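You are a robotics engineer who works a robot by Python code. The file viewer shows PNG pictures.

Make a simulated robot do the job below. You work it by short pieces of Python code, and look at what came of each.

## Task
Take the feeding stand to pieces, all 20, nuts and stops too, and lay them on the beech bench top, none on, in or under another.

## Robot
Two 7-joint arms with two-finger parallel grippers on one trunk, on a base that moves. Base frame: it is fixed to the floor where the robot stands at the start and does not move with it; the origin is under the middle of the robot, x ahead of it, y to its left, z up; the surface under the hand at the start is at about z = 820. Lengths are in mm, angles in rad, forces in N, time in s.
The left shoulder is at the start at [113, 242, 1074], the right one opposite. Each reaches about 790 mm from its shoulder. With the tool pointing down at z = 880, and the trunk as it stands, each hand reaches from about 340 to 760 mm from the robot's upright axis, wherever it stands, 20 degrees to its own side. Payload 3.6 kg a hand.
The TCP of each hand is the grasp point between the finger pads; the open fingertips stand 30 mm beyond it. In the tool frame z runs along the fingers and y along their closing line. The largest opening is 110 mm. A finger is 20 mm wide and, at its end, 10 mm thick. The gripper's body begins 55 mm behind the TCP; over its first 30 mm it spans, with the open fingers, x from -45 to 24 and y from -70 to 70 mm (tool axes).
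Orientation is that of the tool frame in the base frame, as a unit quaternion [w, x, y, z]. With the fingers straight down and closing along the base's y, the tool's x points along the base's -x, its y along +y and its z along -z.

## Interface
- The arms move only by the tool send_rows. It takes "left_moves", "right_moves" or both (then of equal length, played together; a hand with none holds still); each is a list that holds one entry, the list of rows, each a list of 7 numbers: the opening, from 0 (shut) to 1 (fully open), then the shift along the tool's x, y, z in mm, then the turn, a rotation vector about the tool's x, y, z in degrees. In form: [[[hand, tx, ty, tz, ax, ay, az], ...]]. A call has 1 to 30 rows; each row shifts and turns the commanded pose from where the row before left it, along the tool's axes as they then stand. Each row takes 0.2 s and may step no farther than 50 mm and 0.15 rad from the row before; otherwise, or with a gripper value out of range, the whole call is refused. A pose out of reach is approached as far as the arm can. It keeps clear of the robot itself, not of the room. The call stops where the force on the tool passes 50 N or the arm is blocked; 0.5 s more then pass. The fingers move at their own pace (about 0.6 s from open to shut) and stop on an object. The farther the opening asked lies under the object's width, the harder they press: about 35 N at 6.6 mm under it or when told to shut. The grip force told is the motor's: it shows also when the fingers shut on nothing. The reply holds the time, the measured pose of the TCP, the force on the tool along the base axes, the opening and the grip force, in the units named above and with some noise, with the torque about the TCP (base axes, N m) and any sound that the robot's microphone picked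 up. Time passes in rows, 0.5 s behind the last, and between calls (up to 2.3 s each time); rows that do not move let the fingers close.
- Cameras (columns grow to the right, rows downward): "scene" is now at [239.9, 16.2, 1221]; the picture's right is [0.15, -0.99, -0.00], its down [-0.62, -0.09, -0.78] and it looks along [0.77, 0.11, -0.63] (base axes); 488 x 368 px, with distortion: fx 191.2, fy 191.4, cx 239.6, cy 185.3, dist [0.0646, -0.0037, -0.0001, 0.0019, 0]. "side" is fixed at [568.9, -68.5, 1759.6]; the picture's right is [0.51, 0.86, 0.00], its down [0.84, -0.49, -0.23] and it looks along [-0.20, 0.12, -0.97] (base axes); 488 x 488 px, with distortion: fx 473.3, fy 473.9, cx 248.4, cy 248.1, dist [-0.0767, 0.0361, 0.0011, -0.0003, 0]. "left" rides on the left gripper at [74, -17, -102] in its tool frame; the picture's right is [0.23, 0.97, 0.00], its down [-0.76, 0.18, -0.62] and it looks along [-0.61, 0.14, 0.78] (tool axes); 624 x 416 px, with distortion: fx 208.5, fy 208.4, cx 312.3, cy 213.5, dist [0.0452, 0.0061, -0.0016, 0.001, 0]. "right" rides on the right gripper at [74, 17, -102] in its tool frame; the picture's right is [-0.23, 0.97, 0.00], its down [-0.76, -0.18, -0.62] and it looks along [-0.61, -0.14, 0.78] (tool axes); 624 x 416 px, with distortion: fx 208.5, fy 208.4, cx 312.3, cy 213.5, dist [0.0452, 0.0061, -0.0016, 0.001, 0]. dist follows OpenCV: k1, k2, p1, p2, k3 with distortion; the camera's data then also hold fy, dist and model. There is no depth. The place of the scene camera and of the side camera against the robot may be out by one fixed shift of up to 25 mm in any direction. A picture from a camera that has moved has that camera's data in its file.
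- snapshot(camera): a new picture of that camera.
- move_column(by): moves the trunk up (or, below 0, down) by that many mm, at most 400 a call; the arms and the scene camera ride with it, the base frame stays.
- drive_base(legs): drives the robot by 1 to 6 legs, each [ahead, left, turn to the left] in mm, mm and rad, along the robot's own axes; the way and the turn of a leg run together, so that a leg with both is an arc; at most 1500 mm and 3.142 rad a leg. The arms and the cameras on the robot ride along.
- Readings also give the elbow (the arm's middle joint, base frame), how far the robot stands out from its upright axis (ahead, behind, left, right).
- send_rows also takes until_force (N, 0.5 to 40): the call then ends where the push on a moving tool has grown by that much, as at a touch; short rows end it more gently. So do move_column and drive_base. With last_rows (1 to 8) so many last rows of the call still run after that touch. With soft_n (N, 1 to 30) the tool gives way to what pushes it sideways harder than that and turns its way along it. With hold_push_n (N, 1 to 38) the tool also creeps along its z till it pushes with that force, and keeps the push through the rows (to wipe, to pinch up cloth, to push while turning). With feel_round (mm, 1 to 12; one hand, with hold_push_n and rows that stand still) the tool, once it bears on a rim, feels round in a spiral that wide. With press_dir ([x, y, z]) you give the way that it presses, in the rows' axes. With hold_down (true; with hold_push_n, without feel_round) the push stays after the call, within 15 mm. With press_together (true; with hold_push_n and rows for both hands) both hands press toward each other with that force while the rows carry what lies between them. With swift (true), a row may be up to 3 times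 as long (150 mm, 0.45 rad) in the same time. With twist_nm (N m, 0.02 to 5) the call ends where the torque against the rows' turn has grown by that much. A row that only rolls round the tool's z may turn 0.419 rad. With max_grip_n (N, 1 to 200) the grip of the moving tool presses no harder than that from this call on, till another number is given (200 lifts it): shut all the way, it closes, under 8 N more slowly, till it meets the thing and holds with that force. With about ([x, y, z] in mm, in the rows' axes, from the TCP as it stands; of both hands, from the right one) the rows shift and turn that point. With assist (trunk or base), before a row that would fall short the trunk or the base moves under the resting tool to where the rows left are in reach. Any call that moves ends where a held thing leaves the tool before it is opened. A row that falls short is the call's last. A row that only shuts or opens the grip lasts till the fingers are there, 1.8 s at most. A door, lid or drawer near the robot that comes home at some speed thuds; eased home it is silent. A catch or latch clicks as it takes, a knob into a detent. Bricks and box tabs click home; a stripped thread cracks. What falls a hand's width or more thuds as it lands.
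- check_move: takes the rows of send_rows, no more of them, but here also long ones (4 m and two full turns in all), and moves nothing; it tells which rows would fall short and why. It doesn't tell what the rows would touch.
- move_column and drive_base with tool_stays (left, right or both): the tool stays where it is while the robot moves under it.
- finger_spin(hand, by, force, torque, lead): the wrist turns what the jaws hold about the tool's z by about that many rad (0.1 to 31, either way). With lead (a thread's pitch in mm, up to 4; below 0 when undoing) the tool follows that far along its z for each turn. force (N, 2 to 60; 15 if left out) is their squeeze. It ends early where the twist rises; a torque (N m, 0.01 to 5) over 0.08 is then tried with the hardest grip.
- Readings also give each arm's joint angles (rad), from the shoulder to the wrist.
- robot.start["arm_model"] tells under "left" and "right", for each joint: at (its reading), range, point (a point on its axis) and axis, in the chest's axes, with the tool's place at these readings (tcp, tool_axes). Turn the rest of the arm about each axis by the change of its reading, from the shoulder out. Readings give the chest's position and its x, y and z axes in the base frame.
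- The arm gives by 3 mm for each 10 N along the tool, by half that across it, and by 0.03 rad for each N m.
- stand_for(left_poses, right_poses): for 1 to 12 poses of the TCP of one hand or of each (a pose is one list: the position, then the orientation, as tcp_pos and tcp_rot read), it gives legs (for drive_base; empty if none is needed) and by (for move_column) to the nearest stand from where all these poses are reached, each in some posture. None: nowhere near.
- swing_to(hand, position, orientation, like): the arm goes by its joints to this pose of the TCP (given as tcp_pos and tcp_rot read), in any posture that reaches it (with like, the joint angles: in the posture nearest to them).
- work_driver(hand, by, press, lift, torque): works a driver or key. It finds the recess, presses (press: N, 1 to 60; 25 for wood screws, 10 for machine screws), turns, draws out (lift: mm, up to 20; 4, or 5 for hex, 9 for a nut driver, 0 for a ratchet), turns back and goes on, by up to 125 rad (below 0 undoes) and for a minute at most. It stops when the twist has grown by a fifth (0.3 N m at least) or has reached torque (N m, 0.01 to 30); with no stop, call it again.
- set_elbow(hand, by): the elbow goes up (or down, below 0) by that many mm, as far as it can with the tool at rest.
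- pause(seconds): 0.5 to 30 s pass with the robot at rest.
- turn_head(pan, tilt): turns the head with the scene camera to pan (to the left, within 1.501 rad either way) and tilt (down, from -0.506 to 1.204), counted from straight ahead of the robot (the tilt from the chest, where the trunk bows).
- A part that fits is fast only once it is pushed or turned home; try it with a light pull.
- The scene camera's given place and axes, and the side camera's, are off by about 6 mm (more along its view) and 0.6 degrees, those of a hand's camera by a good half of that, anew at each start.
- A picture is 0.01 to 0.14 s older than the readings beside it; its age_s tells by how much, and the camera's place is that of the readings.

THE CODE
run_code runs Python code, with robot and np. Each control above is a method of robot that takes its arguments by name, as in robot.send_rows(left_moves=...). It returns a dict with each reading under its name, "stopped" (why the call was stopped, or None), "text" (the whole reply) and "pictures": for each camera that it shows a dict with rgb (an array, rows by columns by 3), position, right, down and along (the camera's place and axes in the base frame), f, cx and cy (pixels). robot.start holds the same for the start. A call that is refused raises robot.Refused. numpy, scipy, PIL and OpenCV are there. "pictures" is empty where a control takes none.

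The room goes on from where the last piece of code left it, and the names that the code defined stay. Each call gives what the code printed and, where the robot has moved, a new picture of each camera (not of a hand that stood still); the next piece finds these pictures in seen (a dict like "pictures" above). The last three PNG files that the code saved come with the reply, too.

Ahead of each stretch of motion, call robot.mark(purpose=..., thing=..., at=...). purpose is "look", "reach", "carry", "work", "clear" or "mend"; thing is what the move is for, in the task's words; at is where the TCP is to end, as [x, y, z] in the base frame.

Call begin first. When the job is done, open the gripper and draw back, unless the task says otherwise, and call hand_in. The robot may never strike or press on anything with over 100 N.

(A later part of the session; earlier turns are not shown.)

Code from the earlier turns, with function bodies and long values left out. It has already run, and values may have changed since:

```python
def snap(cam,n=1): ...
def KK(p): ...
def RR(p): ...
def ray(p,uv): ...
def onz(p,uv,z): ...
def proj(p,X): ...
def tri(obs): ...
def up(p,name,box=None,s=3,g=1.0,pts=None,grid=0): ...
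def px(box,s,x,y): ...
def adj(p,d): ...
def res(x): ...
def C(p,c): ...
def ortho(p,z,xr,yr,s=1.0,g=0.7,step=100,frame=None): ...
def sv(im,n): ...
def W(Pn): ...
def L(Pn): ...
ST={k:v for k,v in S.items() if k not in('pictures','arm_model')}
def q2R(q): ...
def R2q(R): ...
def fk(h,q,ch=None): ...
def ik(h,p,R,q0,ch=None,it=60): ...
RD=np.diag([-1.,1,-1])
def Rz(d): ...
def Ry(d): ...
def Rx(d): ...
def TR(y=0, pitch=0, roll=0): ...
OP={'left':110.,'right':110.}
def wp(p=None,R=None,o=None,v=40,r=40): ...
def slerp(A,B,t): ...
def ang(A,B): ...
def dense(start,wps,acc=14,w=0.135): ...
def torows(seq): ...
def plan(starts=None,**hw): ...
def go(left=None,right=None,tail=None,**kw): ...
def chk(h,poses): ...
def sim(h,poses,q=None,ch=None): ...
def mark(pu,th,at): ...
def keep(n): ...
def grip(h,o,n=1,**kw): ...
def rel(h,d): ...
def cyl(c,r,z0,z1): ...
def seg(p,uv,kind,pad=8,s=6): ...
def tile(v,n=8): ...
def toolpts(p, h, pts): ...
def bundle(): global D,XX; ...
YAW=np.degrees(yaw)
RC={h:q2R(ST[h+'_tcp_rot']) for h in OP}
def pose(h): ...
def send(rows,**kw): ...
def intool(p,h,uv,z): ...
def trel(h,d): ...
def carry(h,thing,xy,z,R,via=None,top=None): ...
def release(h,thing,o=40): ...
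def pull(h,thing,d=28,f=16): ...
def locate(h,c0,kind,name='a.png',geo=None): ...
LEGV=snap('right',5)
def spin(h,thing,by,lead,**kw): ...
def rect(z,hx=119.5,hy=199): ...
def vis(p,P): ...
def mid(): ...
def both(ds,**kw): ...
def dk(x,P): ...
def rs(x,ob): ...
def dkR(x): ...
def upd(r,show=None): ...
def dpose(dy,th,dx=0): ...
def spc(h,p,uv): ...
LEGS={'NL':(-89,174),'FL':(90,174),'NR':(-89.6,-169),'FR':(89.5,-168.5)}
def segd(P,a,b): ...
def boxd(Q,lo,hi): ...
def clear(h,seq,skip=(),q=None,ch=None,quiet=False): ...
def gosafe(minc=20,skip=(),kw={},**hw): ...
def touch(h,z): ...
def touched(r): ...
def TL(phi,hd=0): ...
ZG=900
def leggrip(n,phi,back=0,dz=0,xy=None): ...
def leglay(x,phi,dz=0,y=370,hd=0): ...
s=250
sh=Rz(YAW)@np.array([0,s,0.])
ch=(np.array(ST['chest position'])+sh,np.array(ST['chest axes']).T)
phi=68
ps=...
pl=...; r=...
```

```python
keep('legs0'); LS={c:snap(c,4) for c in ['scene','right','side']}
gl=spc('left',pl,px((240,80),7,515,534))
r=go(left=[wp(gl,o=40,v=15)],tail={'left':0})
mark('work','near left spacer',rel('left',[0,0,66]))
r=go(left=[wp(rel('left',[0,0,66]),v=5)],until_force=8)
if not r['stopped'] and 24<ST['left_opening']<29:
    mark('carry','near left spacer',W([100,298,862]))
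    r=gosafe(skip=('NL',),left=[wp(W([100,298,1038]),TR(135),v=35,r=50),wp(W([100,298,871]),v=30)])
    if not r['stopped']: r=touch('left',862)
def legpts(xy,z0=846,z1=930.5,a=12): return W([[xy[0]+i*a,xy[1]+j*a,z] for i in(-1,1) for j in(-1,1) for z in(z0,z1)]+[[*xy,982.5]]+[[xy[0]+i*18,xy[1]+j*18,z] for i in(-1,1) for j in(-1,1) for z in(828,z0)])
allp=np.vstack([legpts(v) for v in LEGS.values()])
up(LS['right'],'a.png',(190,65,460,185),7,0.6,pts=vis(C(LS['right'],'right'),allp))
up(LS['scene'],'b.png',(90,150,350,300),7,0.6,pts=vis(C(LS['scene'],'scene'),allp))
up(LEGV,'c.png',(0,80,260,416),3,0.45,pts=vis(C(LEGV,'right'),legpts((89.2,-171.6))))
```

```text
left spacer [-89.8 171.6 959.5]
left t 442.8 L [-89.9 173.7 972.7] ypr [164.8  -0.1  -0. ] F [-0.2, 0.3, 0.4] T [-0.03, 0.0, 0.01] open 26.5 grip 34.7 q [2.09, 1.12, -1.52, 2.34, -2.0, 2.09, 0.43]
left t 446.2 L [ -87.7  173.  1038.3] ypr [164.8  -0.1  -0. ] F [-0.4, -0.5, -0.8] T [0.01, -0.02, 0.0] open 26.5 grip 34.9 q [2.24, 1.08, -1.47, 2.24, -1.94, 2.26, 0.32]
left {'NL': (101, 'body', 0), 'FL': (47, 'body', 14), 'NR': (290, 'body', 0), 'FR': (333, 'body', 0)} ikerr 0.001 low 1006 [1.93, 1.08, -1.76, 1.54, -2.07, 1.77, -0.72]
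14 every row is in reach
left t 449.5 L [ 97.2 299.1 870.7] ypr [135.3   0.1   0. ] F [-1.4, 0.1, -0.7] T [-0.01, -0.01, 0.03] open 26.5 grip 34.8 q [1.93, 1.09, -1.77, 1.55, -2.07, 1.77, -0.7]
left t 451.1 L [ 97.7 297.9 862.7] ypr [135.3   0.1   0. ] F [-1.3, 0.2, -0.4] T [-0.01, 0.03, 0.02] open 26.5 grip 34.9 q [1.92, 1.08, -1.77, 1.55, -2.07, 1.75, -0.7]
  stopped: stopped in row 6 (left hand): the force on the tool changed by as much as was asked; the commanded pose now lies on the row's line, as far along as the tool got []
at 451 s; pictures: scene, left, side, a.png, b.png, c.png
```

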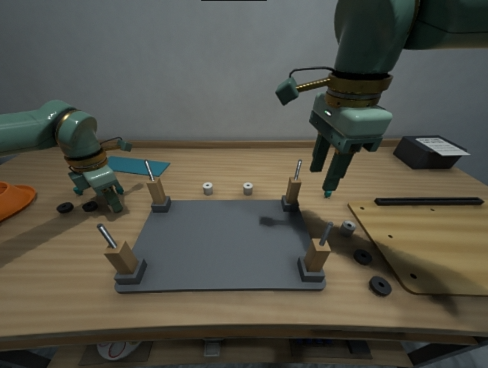

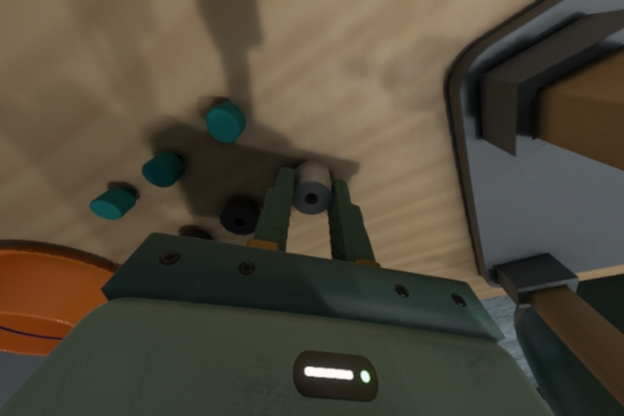

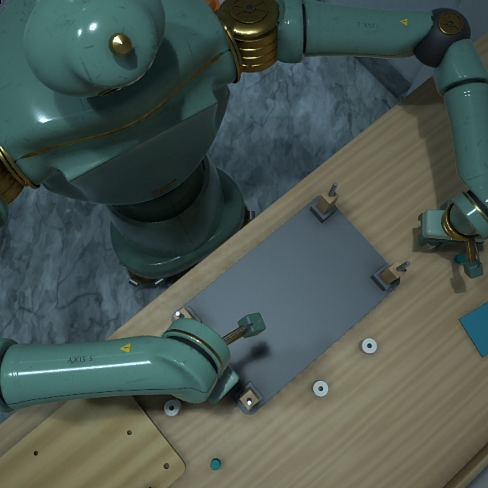

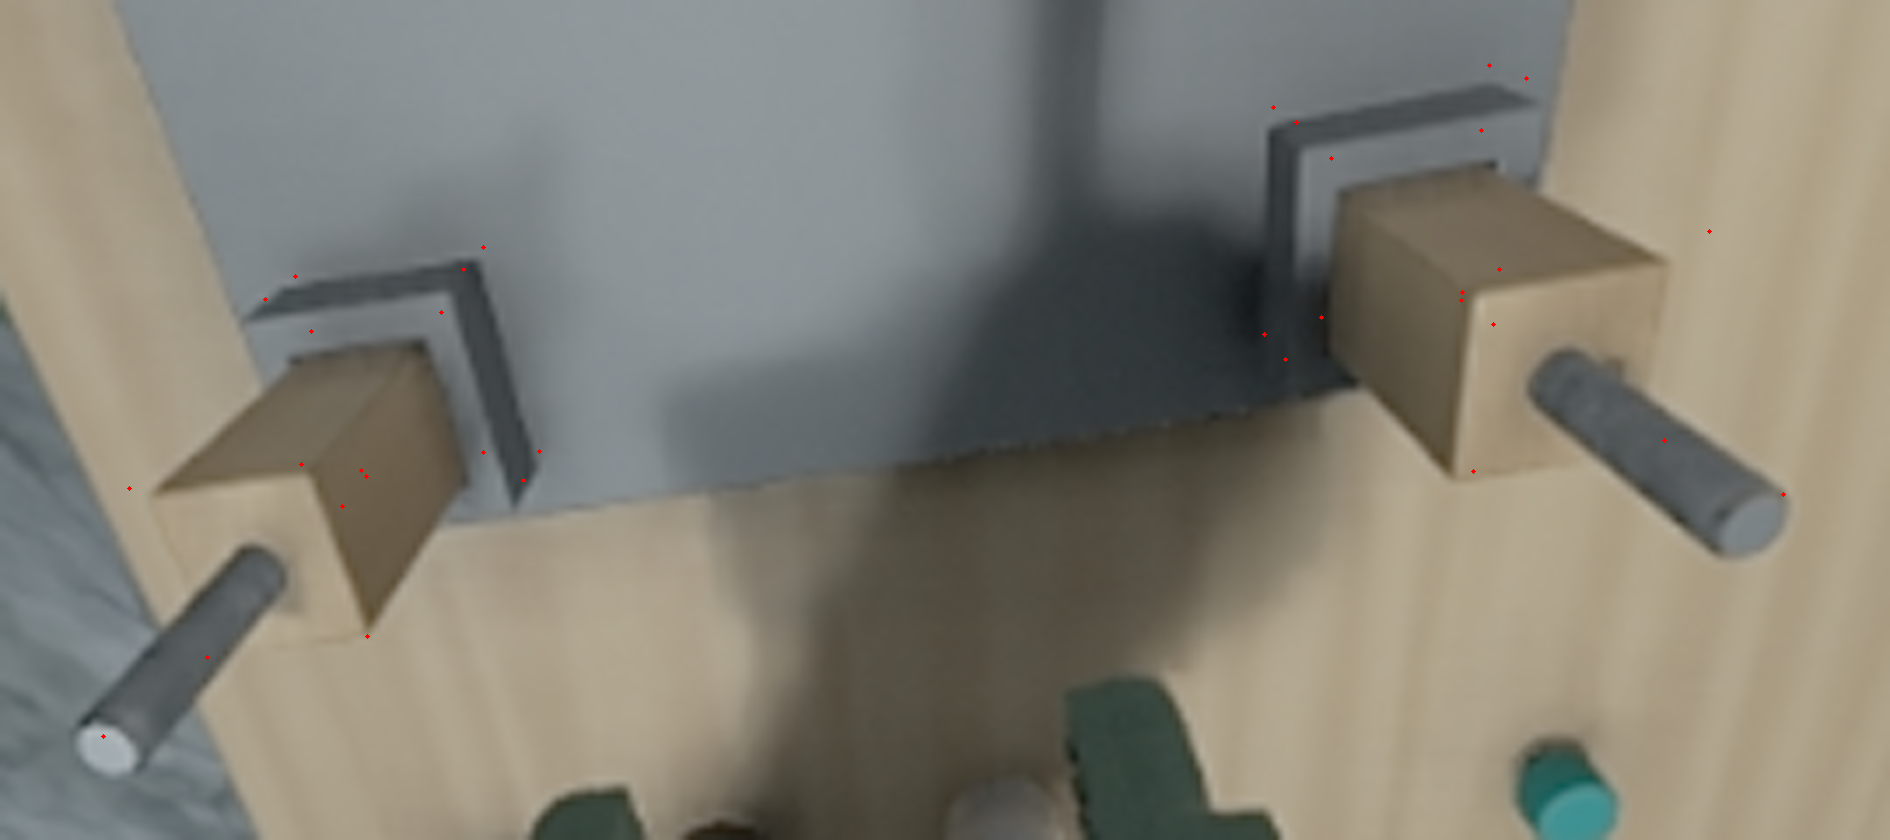

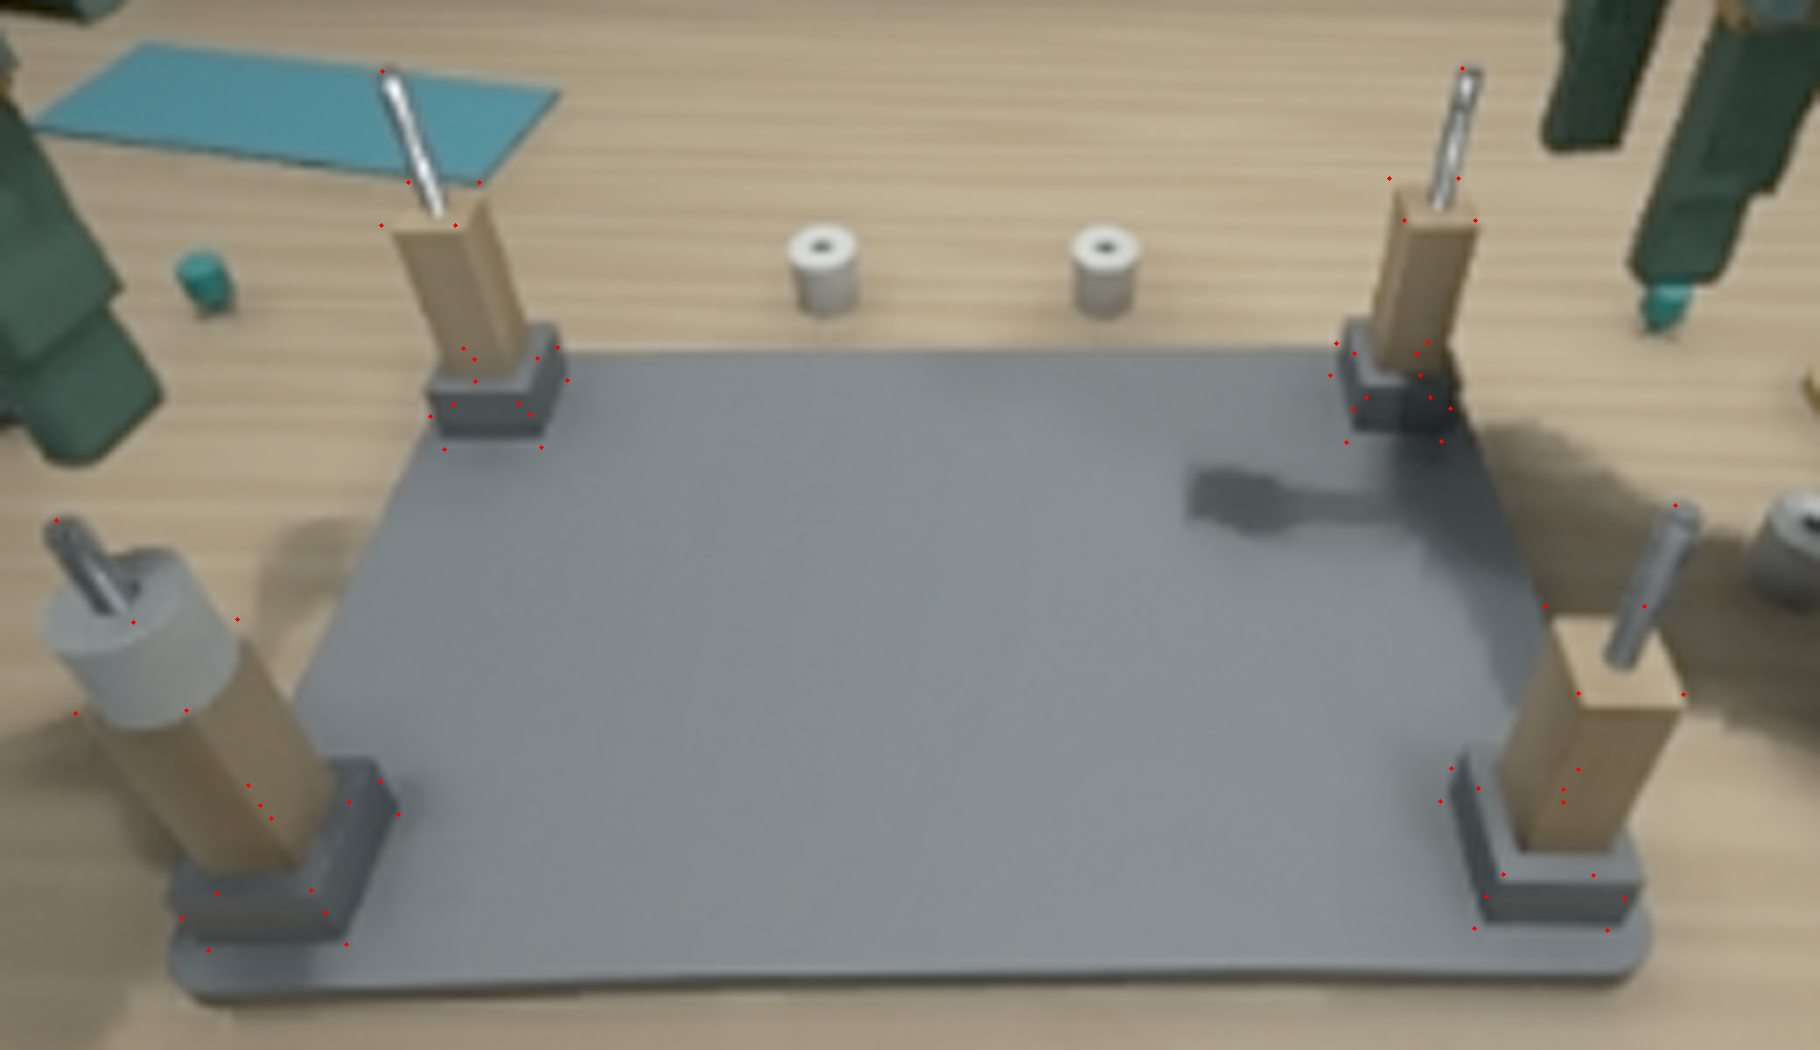

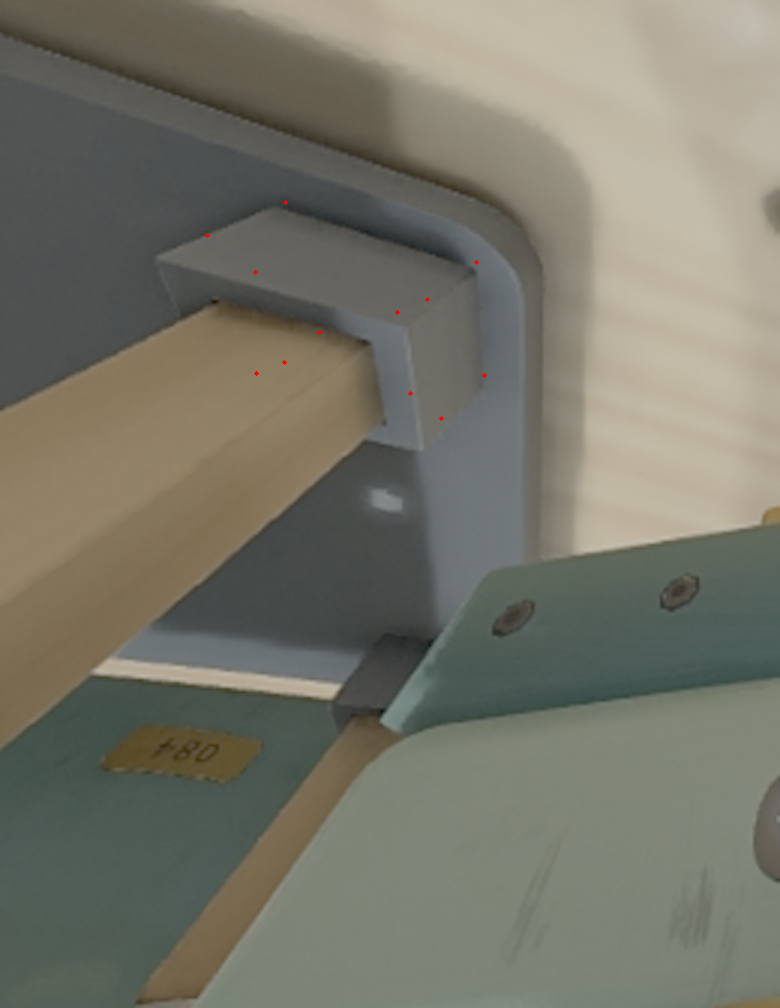

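```python
for n,uv in dict(FL=(391,72),FR=(1469,72),NL=(63,530),NR=(1685,517)).items(): print(n,L(onz(C(LS['scene'],'scene'),px((90,150),7,*uv),981.5)))
for n,uv in dict(NR=(110,750),FR=(1752,526)).items(): print(n,L(onz(C(LS['right'],'right'),px((190,65),7,*uv),981.5)))
LEGS={'NL':(-89.7,172.3),'FL':(89.5,172.3),'NR':(-90.3,-171),'FR':(89,-171)}
release('left','near left spacer',46)
pg,Rg=leggrip('NL',68,50); g,_=leggrip('NL',68,5)
mark('reach','near left leg (left hand), base plate (right hand)',g)
r=gosafe(skip=('NL',),minc=18,left=[wp(rel('left',[0,0,60]),v=25,r=25),wp(W([10,310,935]),slerp(TR(135),Rg,0.5),v=35,r=50),wp(pg,Rg,v=35,r=18),wp(g,v=12)],
   right=[wp(W([-5,-10,1020]),TR(-88),v=35,r=80),wp(W([-5,10,870]),v=25)])
if not r['stopped']:
    pl=snap('left',4); up(pl,'b.png',(200,30,430,250),5,0.6,pts=vis(C(pl,'left'),legpts(LEGS['NL'],858,927.5,11)))
```

```text
FL [ 91.2 172.1 981.5]
FR [  88.9 -170.9  981.5]
NL [-90.9 172.  981.5]
NR [ -91.9 -170.5  981.5]
NR [ -90.2 -171.1  981.5]
FR [  87.8 -171.7  981.5]
left t 453.1 L [ 97.1 298.9 862.9] ypr [135.2  -0.1  -0.1] F [0.2, 0.4, 0.7] T [0.02, -0.02, -0.01] open 45.9 grip 0.0 q [1.91, 1.09, -1.77, 1.56, -2.07, 1.74, -0.69]
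left {'NL': (47, 'body', 17), 'FL': (50, 'body', 2), 'NR': (323, 'fing', 17), 'FR': (350, 'fing', 17)} ikerr 0.000 low 927 [1.85, 1.7, -1.93, 2.17, -0.74, 1.01, -1.89]
right {'NL': (77, 'cam', 17), 'FL': (61, 'cam', 17), 'NR': (43, 'fing', 0), 'FR': (53, 'fing', 2)} ikerr 0.001 low 1005 [1.93, -0.13, -1.77, 1.27, -1.92, 1.68, -0.9]
17 every row is in reach
left t 456.8 L [-87.9 199.3 909.6] ypr [ 90.  -68.3   0. ] F [0.1, -0.4, -0.1] T [0.0, 0.01, 0.03] open 45.9 grip 0.0 q [1.85, 1.7, -1.93, 2.16, -0.73, 1.01, -1.9]
right t 456.8 L [ -5.5   9.6 870.2] ypr [-87.8   0.1  -0.1] F [0.2, 0.3, 0.1] T [-0.01, 0.0, -0.01] open 44.4 grip 0.1 q [1.94, -0.14, -1.78, 1.27, -1.9, 1.67, -0.9]
at 457 s; pictures: scene, right, left, side, b.png
```

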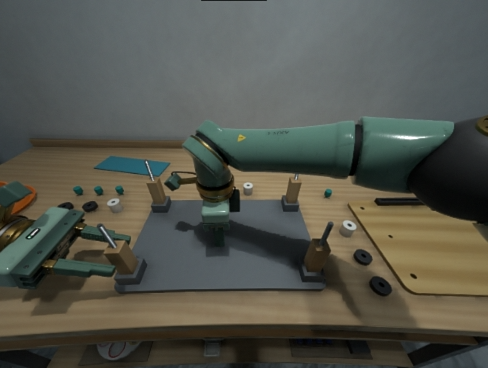

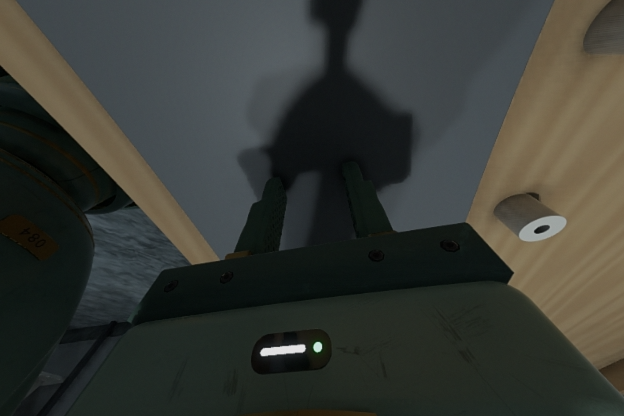

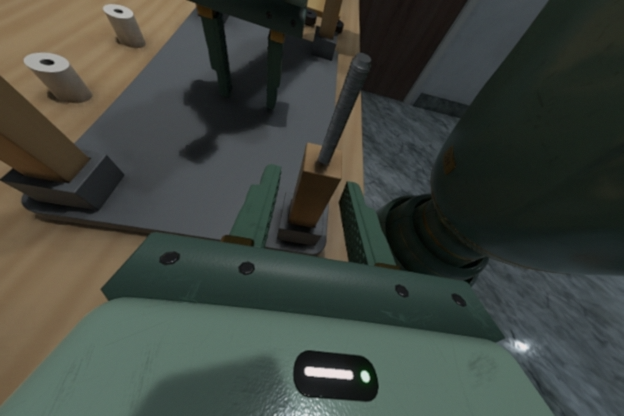

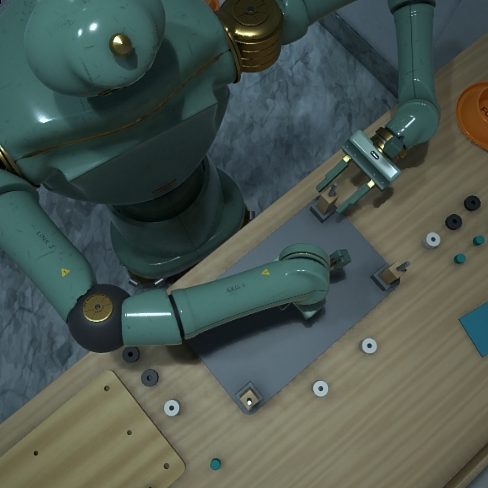

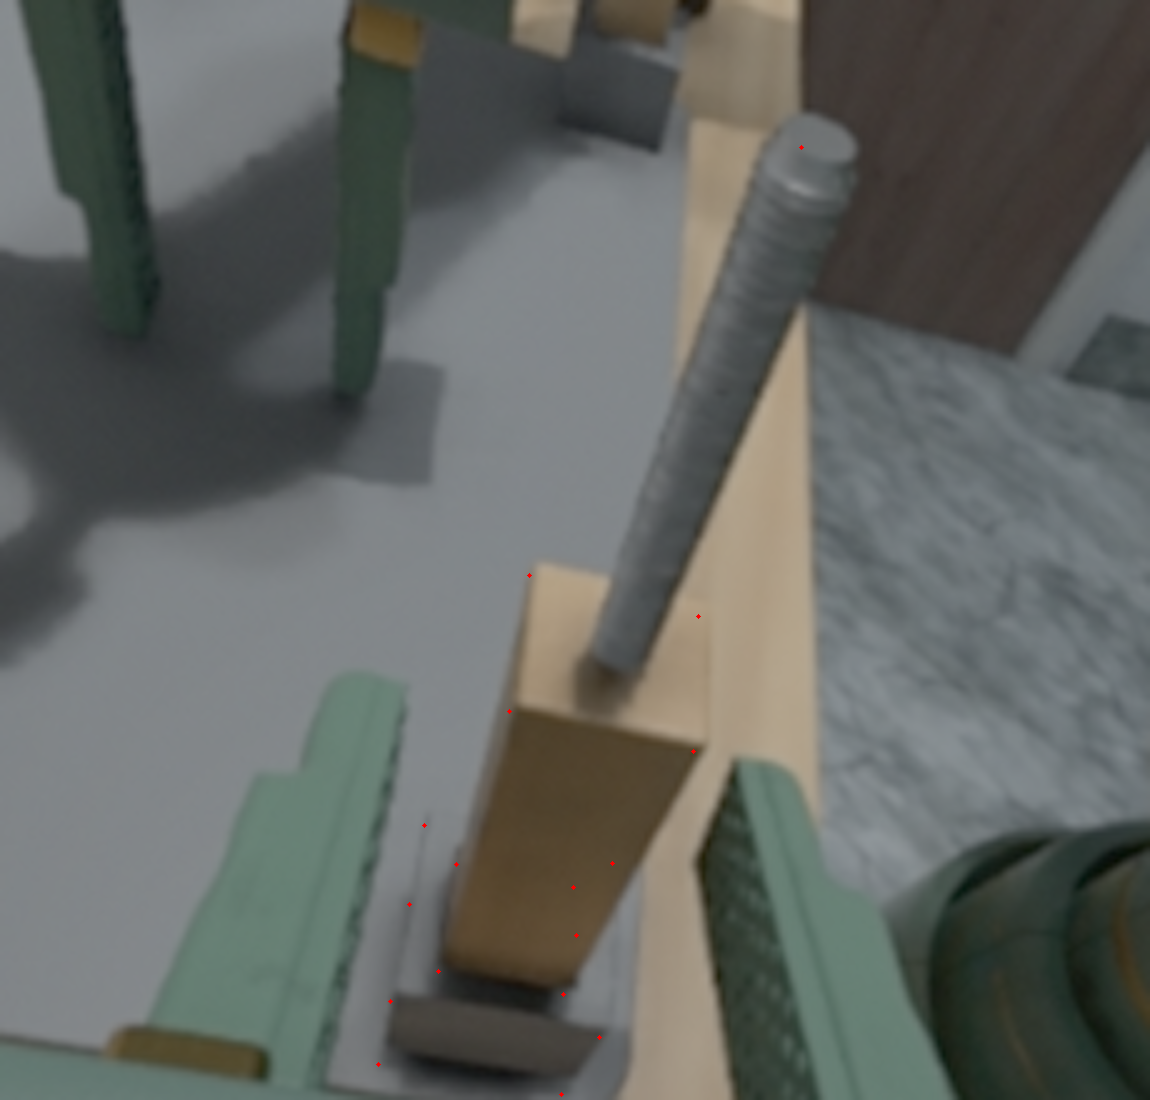

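```python
def legtarget(p,uv):
    T=toolpts(p,'left',[(0,0,25.5)])[0]; X=onz(C(p,'left'),uv,927.5); d=X-T; d[2]=ZG-T[2]; d+=pose('left')[1]@np.array([0,-.7,0]); print('leg',L(X),'shift',Rz(-YAW)@d)
    return pose('left')[0]+d
gl=legtarget(pl,px((200,30),5,617,655))
mark('work','base plate',W([-5,10,862]))
r=send({'right':[[OP['right']/110,0,0,z,0,0,0] for z in(3,3,0,0,0,0,0)]},hold_push_n=25,hold_down=True)
mark('reach','near left leg',gl)
r=go(left=[wp(gl,o=34,v=6)],tail={'left':0})
print(ST['right_contact_force'])
mark('work','near left leg',rel('left',[0,0,42]))
r=go(left=[wp(rel('left',[0,0,10]),v=3,r=2),wp(rel('left',[0,0,42]),v=5)],until_force=21)
print(ST['right_contact_force'])
```

```text
leg [-90.7 171.1 927.5] shift [-0.5 -2.3 -1.3]
right t 458.4 L [ -4.6  10.2 862.9] ypr [-88.  -0.   0.] F [-0.4, -3.8, 25.3] T [-0.08, 0.18, 0.03] open 44.9 grip 1.1 q [1.93, -0.14, -1.79, 1.26, -1.9, 1.66, -0.89]
left t 459.6 L [-88.3 196.6 908.6] ypr [ 90.1 -68.2   0.4] F [-4.3, 0.4, 0.7] T [0.0, 0.2, -0.07] open 23.3 grip 35.2 q [1.84, 1.68, -1.94, 2.15, -0.72, 1.0, -1.9]
[1.8, -3.9, 23.6]
left t 463.0 L [-85.9 196.5 949.6] ypr [ 89.5 -68.3  -0.7] F [0.2, 0.5, -0.7] T [0.0, 0.01, -0.01] open 23.0 grip 34.6 q [1.87, 1.72, -1.82, 2.19, -0.77, 1.06, -1.77]
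[-1.2, -3.4, 23.1]
at 463 s; pictures: scene, right, left, side
```

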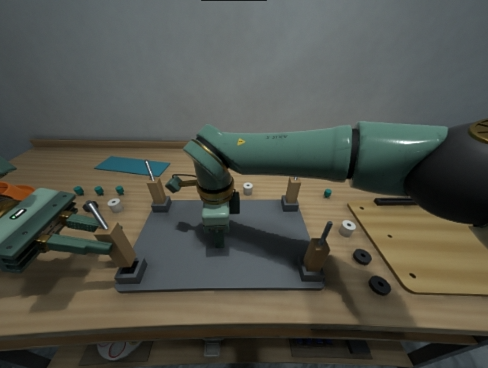

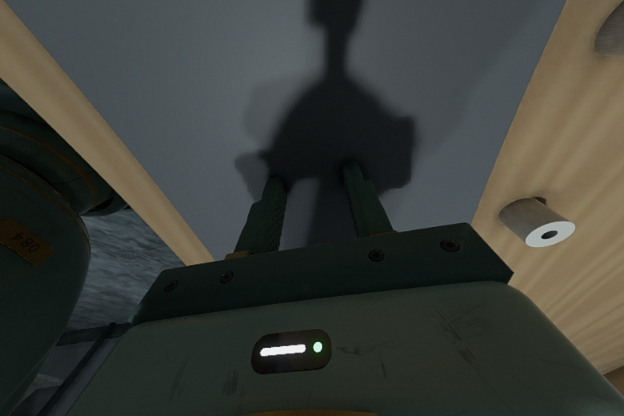

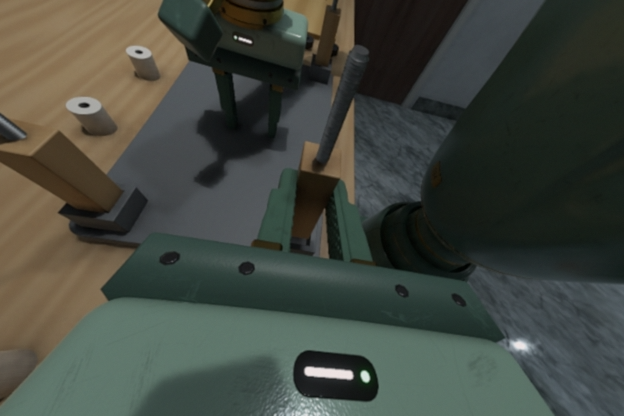

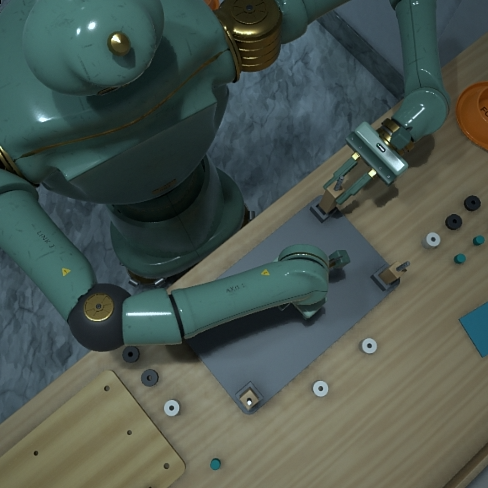

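```python
q=snap('scene',5); up(q,'a.png',(70,190,170,300),10,0.55)
p=snap('left',3); up(p,'b.png',(200,30,430,260),4,0.6)
```

```text
at 463 s; pictures: a.png, b.png
```

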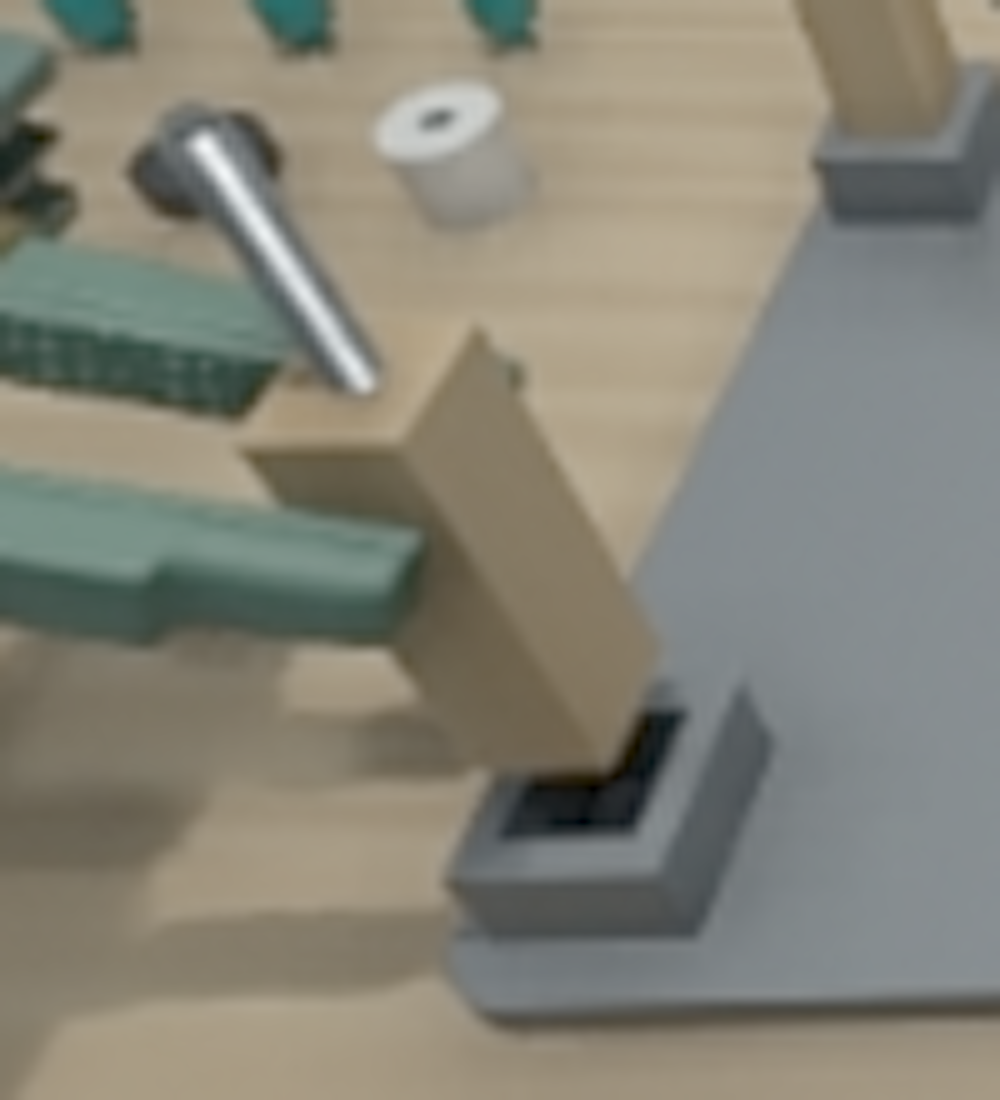

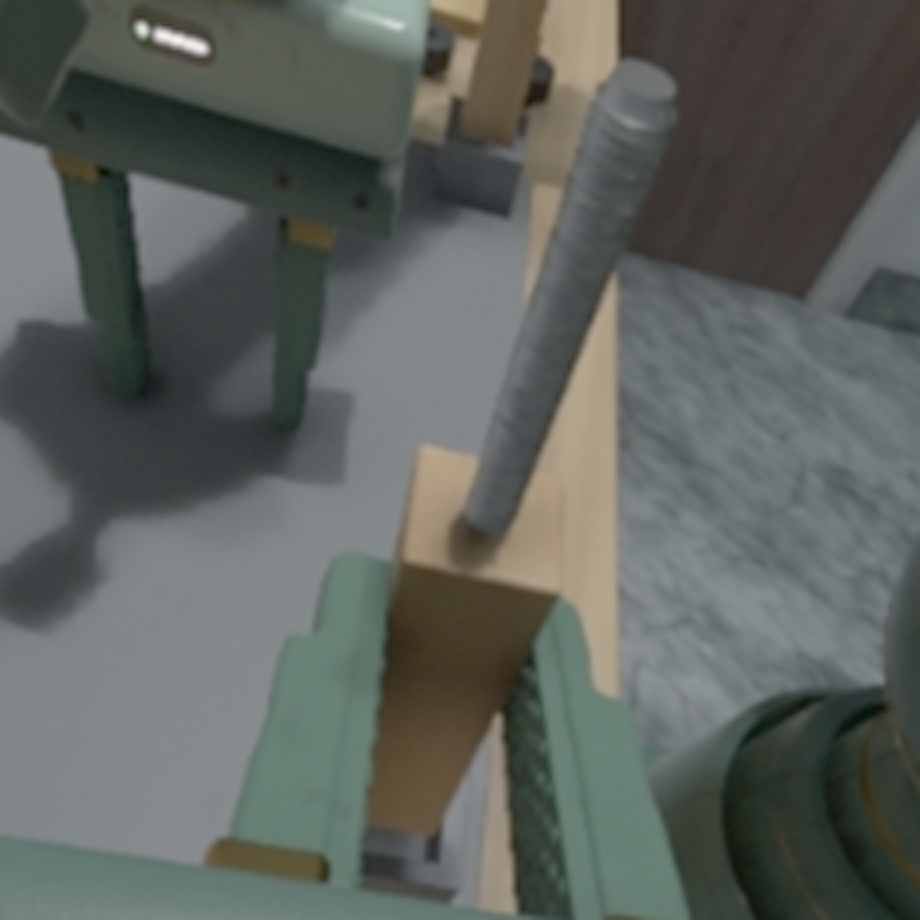

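```python
NAME=dict(NL='near left leg',FL='far left leg',NR='near right leg',FR='far right leg')
def lay(n,x,y=390,via=[]):
    LEGS.pop(n,None)
    g,R=leglay(x,68,0,y); mark('carry',NAME[n],g)
    r=gosafe(left=via+[wp(g+[0,0,75],R,v=35,r=35),wp(g+[0,0,10],v=22)])
    if r['stopped']: return r
    return touch('left',g[2])
r=lay('NL',-113,via=[wp(rel('left',[0,45,12]),v=25,r=20)])
```

```text
left {'FL': (117, 'body', 0), 'NR': (319, 'fing', 0), 'FR': (354, 'fing', 0)} ikerr 0.001 low 965 [1.49, 1.65, -1.4, 2.4, -2.67, 2.17, -1.41]
17 every row is in reach
left t 466.7 L [-114.1  380.9  864.1] ypr [90.2 22.2  0. ] F [-0.4, 0.0, -0.5] T [0.0, 0.02, -0.02] open 22.9 grip 34.8 q [1.4, 1.66, -1.32, 2.4, -2.66, 2.15, -1.4]
left t 468.4 L [-111.9  381.4  857.3] ypr [90.1 22.  -0.1] F [-0.1, 0.5, -0.9] T [0.0, -0.01, 0.03] open 22.9 grip 35.0 q [1.39, 1.65, -1.34, 2.4, -2.66, 2.13, -1.38]
  stopped: stopped in row 6 (left hand): the force on the tool changed by as much as was asked; the commanded pose now lies on the row's line, as far along as the tool got []
at 468 s; pictures: scene, left, side
```

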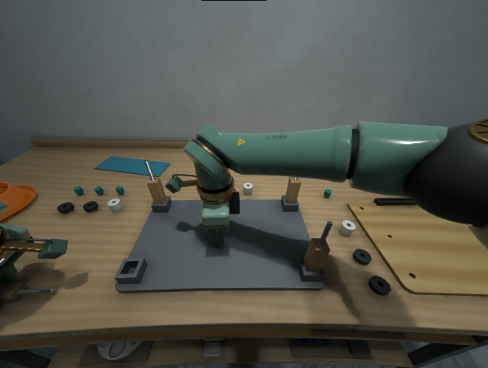

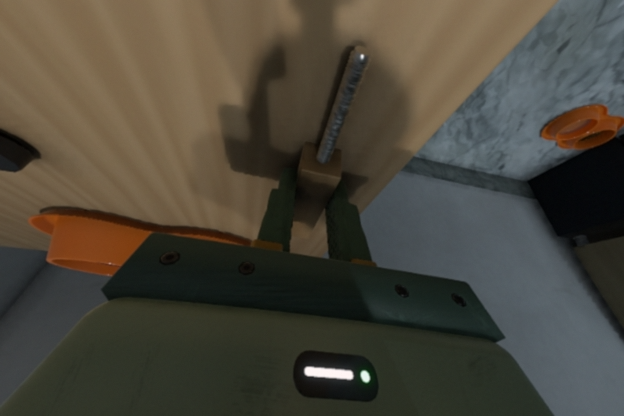

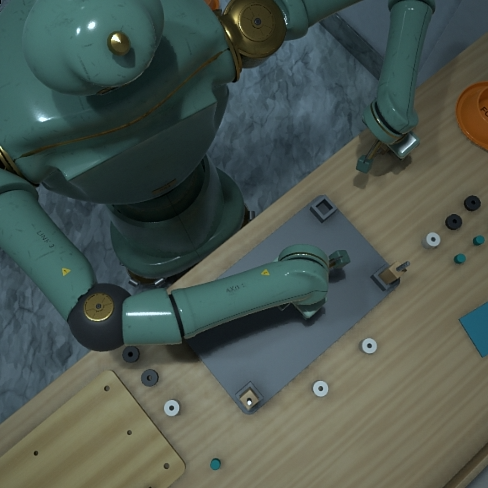

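```python
def toleg(n,via=[],right=None):
    pg,Rg=leggrip(n,68,50); g,_=leggrip(n,68,4); mark('reach',NAME[n],g)
    hw=dict(left=[wp(rel('left',[0,0,55]),v=25,r=22)]+via+[wp(pg,Rg,46,v=38,r=18),wp(g,v=12)])
    if right: hw['right']=right
    r=gosafe(skip=(n,),minc=18,**hw)
    if not r['stopped']:
        p=snap('left',4); up(p,'b.png',(250,110,390,250),7,0.6,pts=vis(C(p,'left'),legpts(LEGS[n],858,927.5,11.5))); return p
release('left',NAME['NL'],40)
pl=toleg('FL',via=[wp(W([0,320,940]),TL(25),v=38,r=50)])
```

```text
left t 469.9 L [-112.4  381.9  857.5] ypr [90.1 22.1 -0.2] F [0.5, 0.0, -0.5] T [-0.01, 0.03, -0.01] open 40.4 grip 0.1 q [1.39, 1.65, -1.34, 2.4, -2.66, 2.12, -1.37]
left {'FL': (47, 'body', 19), 'NR': (349, 'fing', 19), 'FR': (322, 'fing', 19)} ikerr 0.001 low 927 [1.32, 1.16, -1.18, 1.42, -0.95, 1.38, -1.9]
19 every row is in reach
left t 474.1 L [ 88.1 197.3 910.5] ypr [ 90.  -68.    0.1] F [0.1, -0.5, -1.2] T [0.0, 0.01, -0.01] open 46.4 grip 0.0 q [1.3, 1.16, -1.14, 1.43, -0.96, 1.37, -1.89]
at 474 s; pictures: scene, left, side, b.png
```

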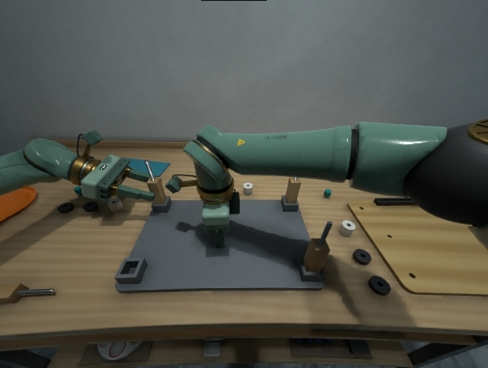

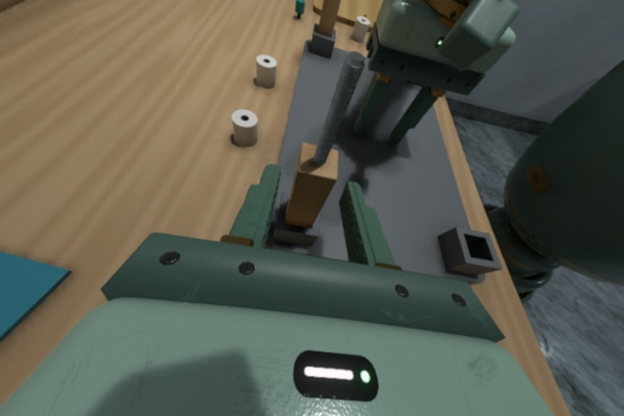

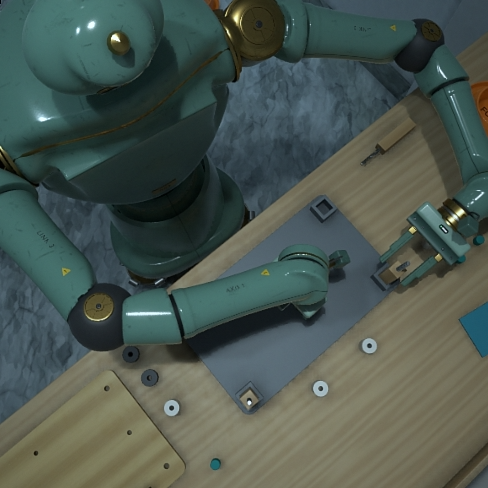

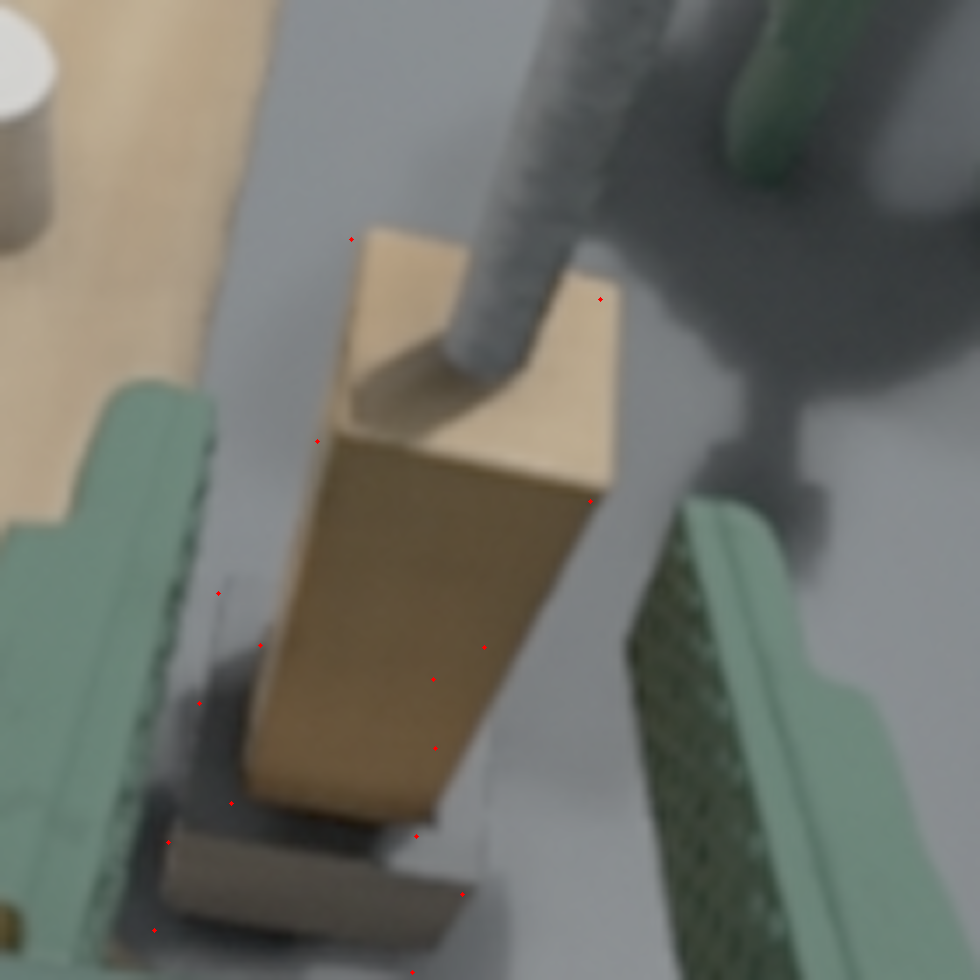

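```python
gl=legtarget(pl,px((250,110),7,484,358))
r=go(left=[wp(gl,o=34,v=6)],tail={'left':0}); print(ST['right_contact_force'])
top=rel('left',[0,0,42]); mark('work',NAME['FL'],top)
r=go(left=[wp(top,v=5)],until_force=5)
if not r['stopped']: r=lay('FL',-61,via=[wp(rel('left',[-10,45,14]),v=25,r=20)])
```

```text
leg [ 88.1 170.9 927.5] shift [ 2.2 -1.3 -1. ]
left t 474.8 L [ 90.3 196.9 909. ] ypr [ 90.  -68.   -0.1] F [-0.2, -0.5, 1.6] T [0.0, 0.08, -0.03] open 22.8 grip 35.0 q [1.3, 1.15, -1.14, 1.42, -0.97, 1.38, -1.9]
[-0.4, -4.5, 24.4]
left t 477.2 L [ 90.5 197.1 950.4] ypr [ 89.8 -67.9  -0.3] F [0.8, -0.5, -0.8] T [0.0, 0.01, -0.03] open 22.8 grip 35.1 q [1.37, 1.17, -1.12, 1.46, -1.0, 1.41, -1.81]
left {'NR': (357, 'fing', 0), 'FR': (320, 'fing', 0)} ikerr 0.000 low 967 [1.56, 1.51, -1.44, 2.21, -2.69, 2.21, -1.5]
18 every row is in reach
left t 481.3 L [-60.2 380.3 865. ] ypr [90.2 21.7 -0.1] F [-0.5, 0.4, -0.1] T [-0.04, -0.01, 0.01] open 22.8 grip 34.4 q [1.49, 1.52, -1.36, 2.22, -2.69, 2.21, -1.5]
left t 482.9 L [-59.3 380.9 856.3] ypr [90.  21.7 -0.1] F [-0.6, 0.7, 0.0] T [-0.01, 0.0, -0.05] open 22.8 grip 35.0 q [1.47, 1.51, -1.36, 2.21, -2.69, 2.18, -1.48]
  stopped: stopped in row 5 (left hand): the force on the tool changed by as much as was asked; the commanded pose now lies on the row's line, as far along as the tool got []
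at 483 s; pictures: scene, left, side
```

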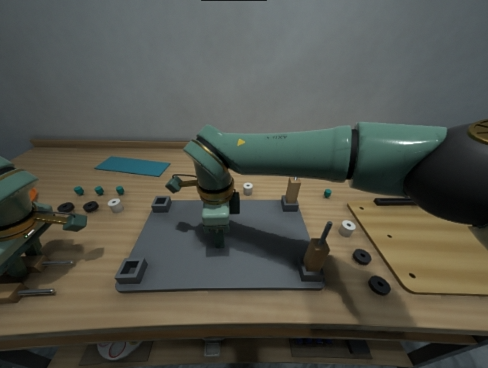

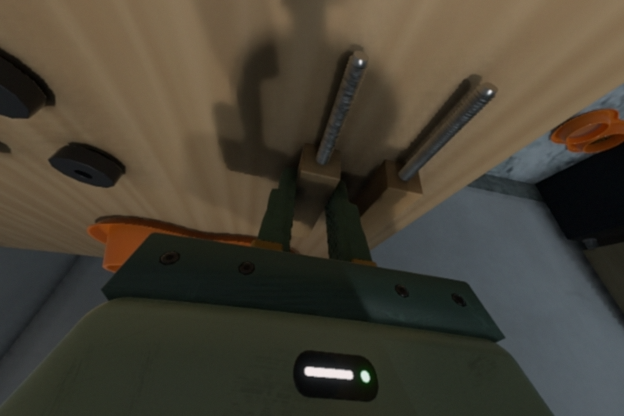

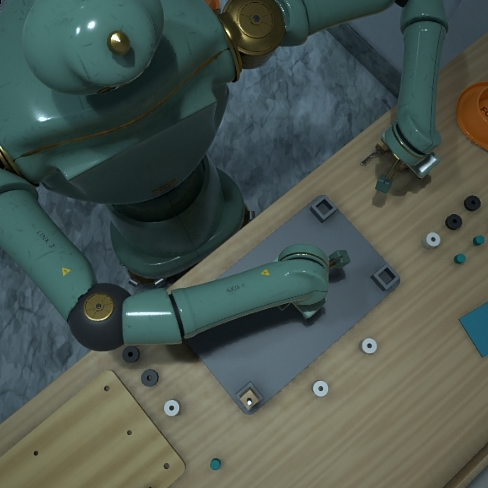

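```python
release('left',NAME['FL'],40)
g=W([-40,-420,1090]); mark('clear','base plate',g)
r=gosafe(right=[wp(rel('right',[0,0,205]),v=30,r=70),wp(g,TR(-95),110,v=40)])
def elbows(h,seq,q=None):
    q=np.array(ST[h+'_joint angles'] if q is None else q); out=[]
    for p,R,o in seq:
        q,e=ik(h,p,R,q); out.append(np.r_[L(fk(h,q)[2][3]),q[4],q[5]])
    return np.array(out)
for n in ('NR','FR'):
    pg,Rg=leggrip(n,68,50); g,_=leggrip(n,68,0)
    rows,seq=plan(left=[wp(rel('left',[0,0,55]),v=25,r=22),wp(W([-30,200,950]),TL(15),v=40,r=60),wp(pg,Rg,46,v=38,r=18),wp(g,v=12)])
    clear('left',seq['left'],(n,)); print(elbows('left',seq['left'])[::3])
```

```text
left t 484.6 L [-61.1 379.3 857.3] ypr [90.  21.7 -0. ] F [-0.5, -0.7, 0.1] T [0.02, 0.0, 0.01] open 40.2 grip 0.0 q [1.47, 1.51, -1.36, 2.21, -2.69, 2.18, -1.48]
right {'NR': (44, 'fore', 0), 'FR': (81, 'fing', 12)} ikerr 0.000 low 998 [2.55, 0.86, -2.0, 1.51, -1.88, 2.17, -1.82]
20 every row is in reach
right t 489.0 L [ -38.2 -420.8 1080.9] ypr [-94.8  -0.2  -0.2] F [-0.4, -0.2, 0.0] T [0.0, -0.02, 0.0] open 109.2 grip 0.0 q [2.55, 0.87, -2.01, 1.53, -1.87, 2.14, -1.8]
left {'NR': (43, 'body', 21), 'FR': (115, 'body', 21)} ikerr 0.001 low 812 [0.97, 0.45, -0.98, 2.13, -2.32, 0.99, -0.4]
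[[-266.3  508.4 1068.    -2.7    2.2]
 [-266.3  508.6 1075.7   -2.7    2.4]
 [-223.   490.6 1068.    -2.3    2.2]
 [-186.4  466.2 1040.7   -2.     1.8]
 [-160.8  432.   989.5   -1.9    1.5]
 [-147.2  370.4  918.8   -2.1    1.1]
 [-147.9  315.3  877.7   -2.3    1. ]
 [-144.8  290.2  869.8   -2.3    1. ]]
left {'NR': (115, 'body', 21), 'FR': (43, 'body', 21)} ikerr 0.001 low 852 [1.18, 0.28, -0.82, 1.39, -1.85, 1.12, -1.11]
[[-266.3  508.4 1068.    -2.7    2.2]
 [-265.7  508.4 1075.8   -2.7    2.4]
 [-221.1  489.6 1067.3   -2.2    2.2]
 [-172.4  455.2 1036.4   -2.     1.8]
 [-131.   399.   986.4   -1.9    1.6]
 [-108.5  320.7  934.6   -1.9    1.3]
 [-102.8  258.   912.4   -1.8    1.2]
 [-101.2  235.   910.    -1.8    1.1]]
at 489 s; pictures: scene, right, left, side
```

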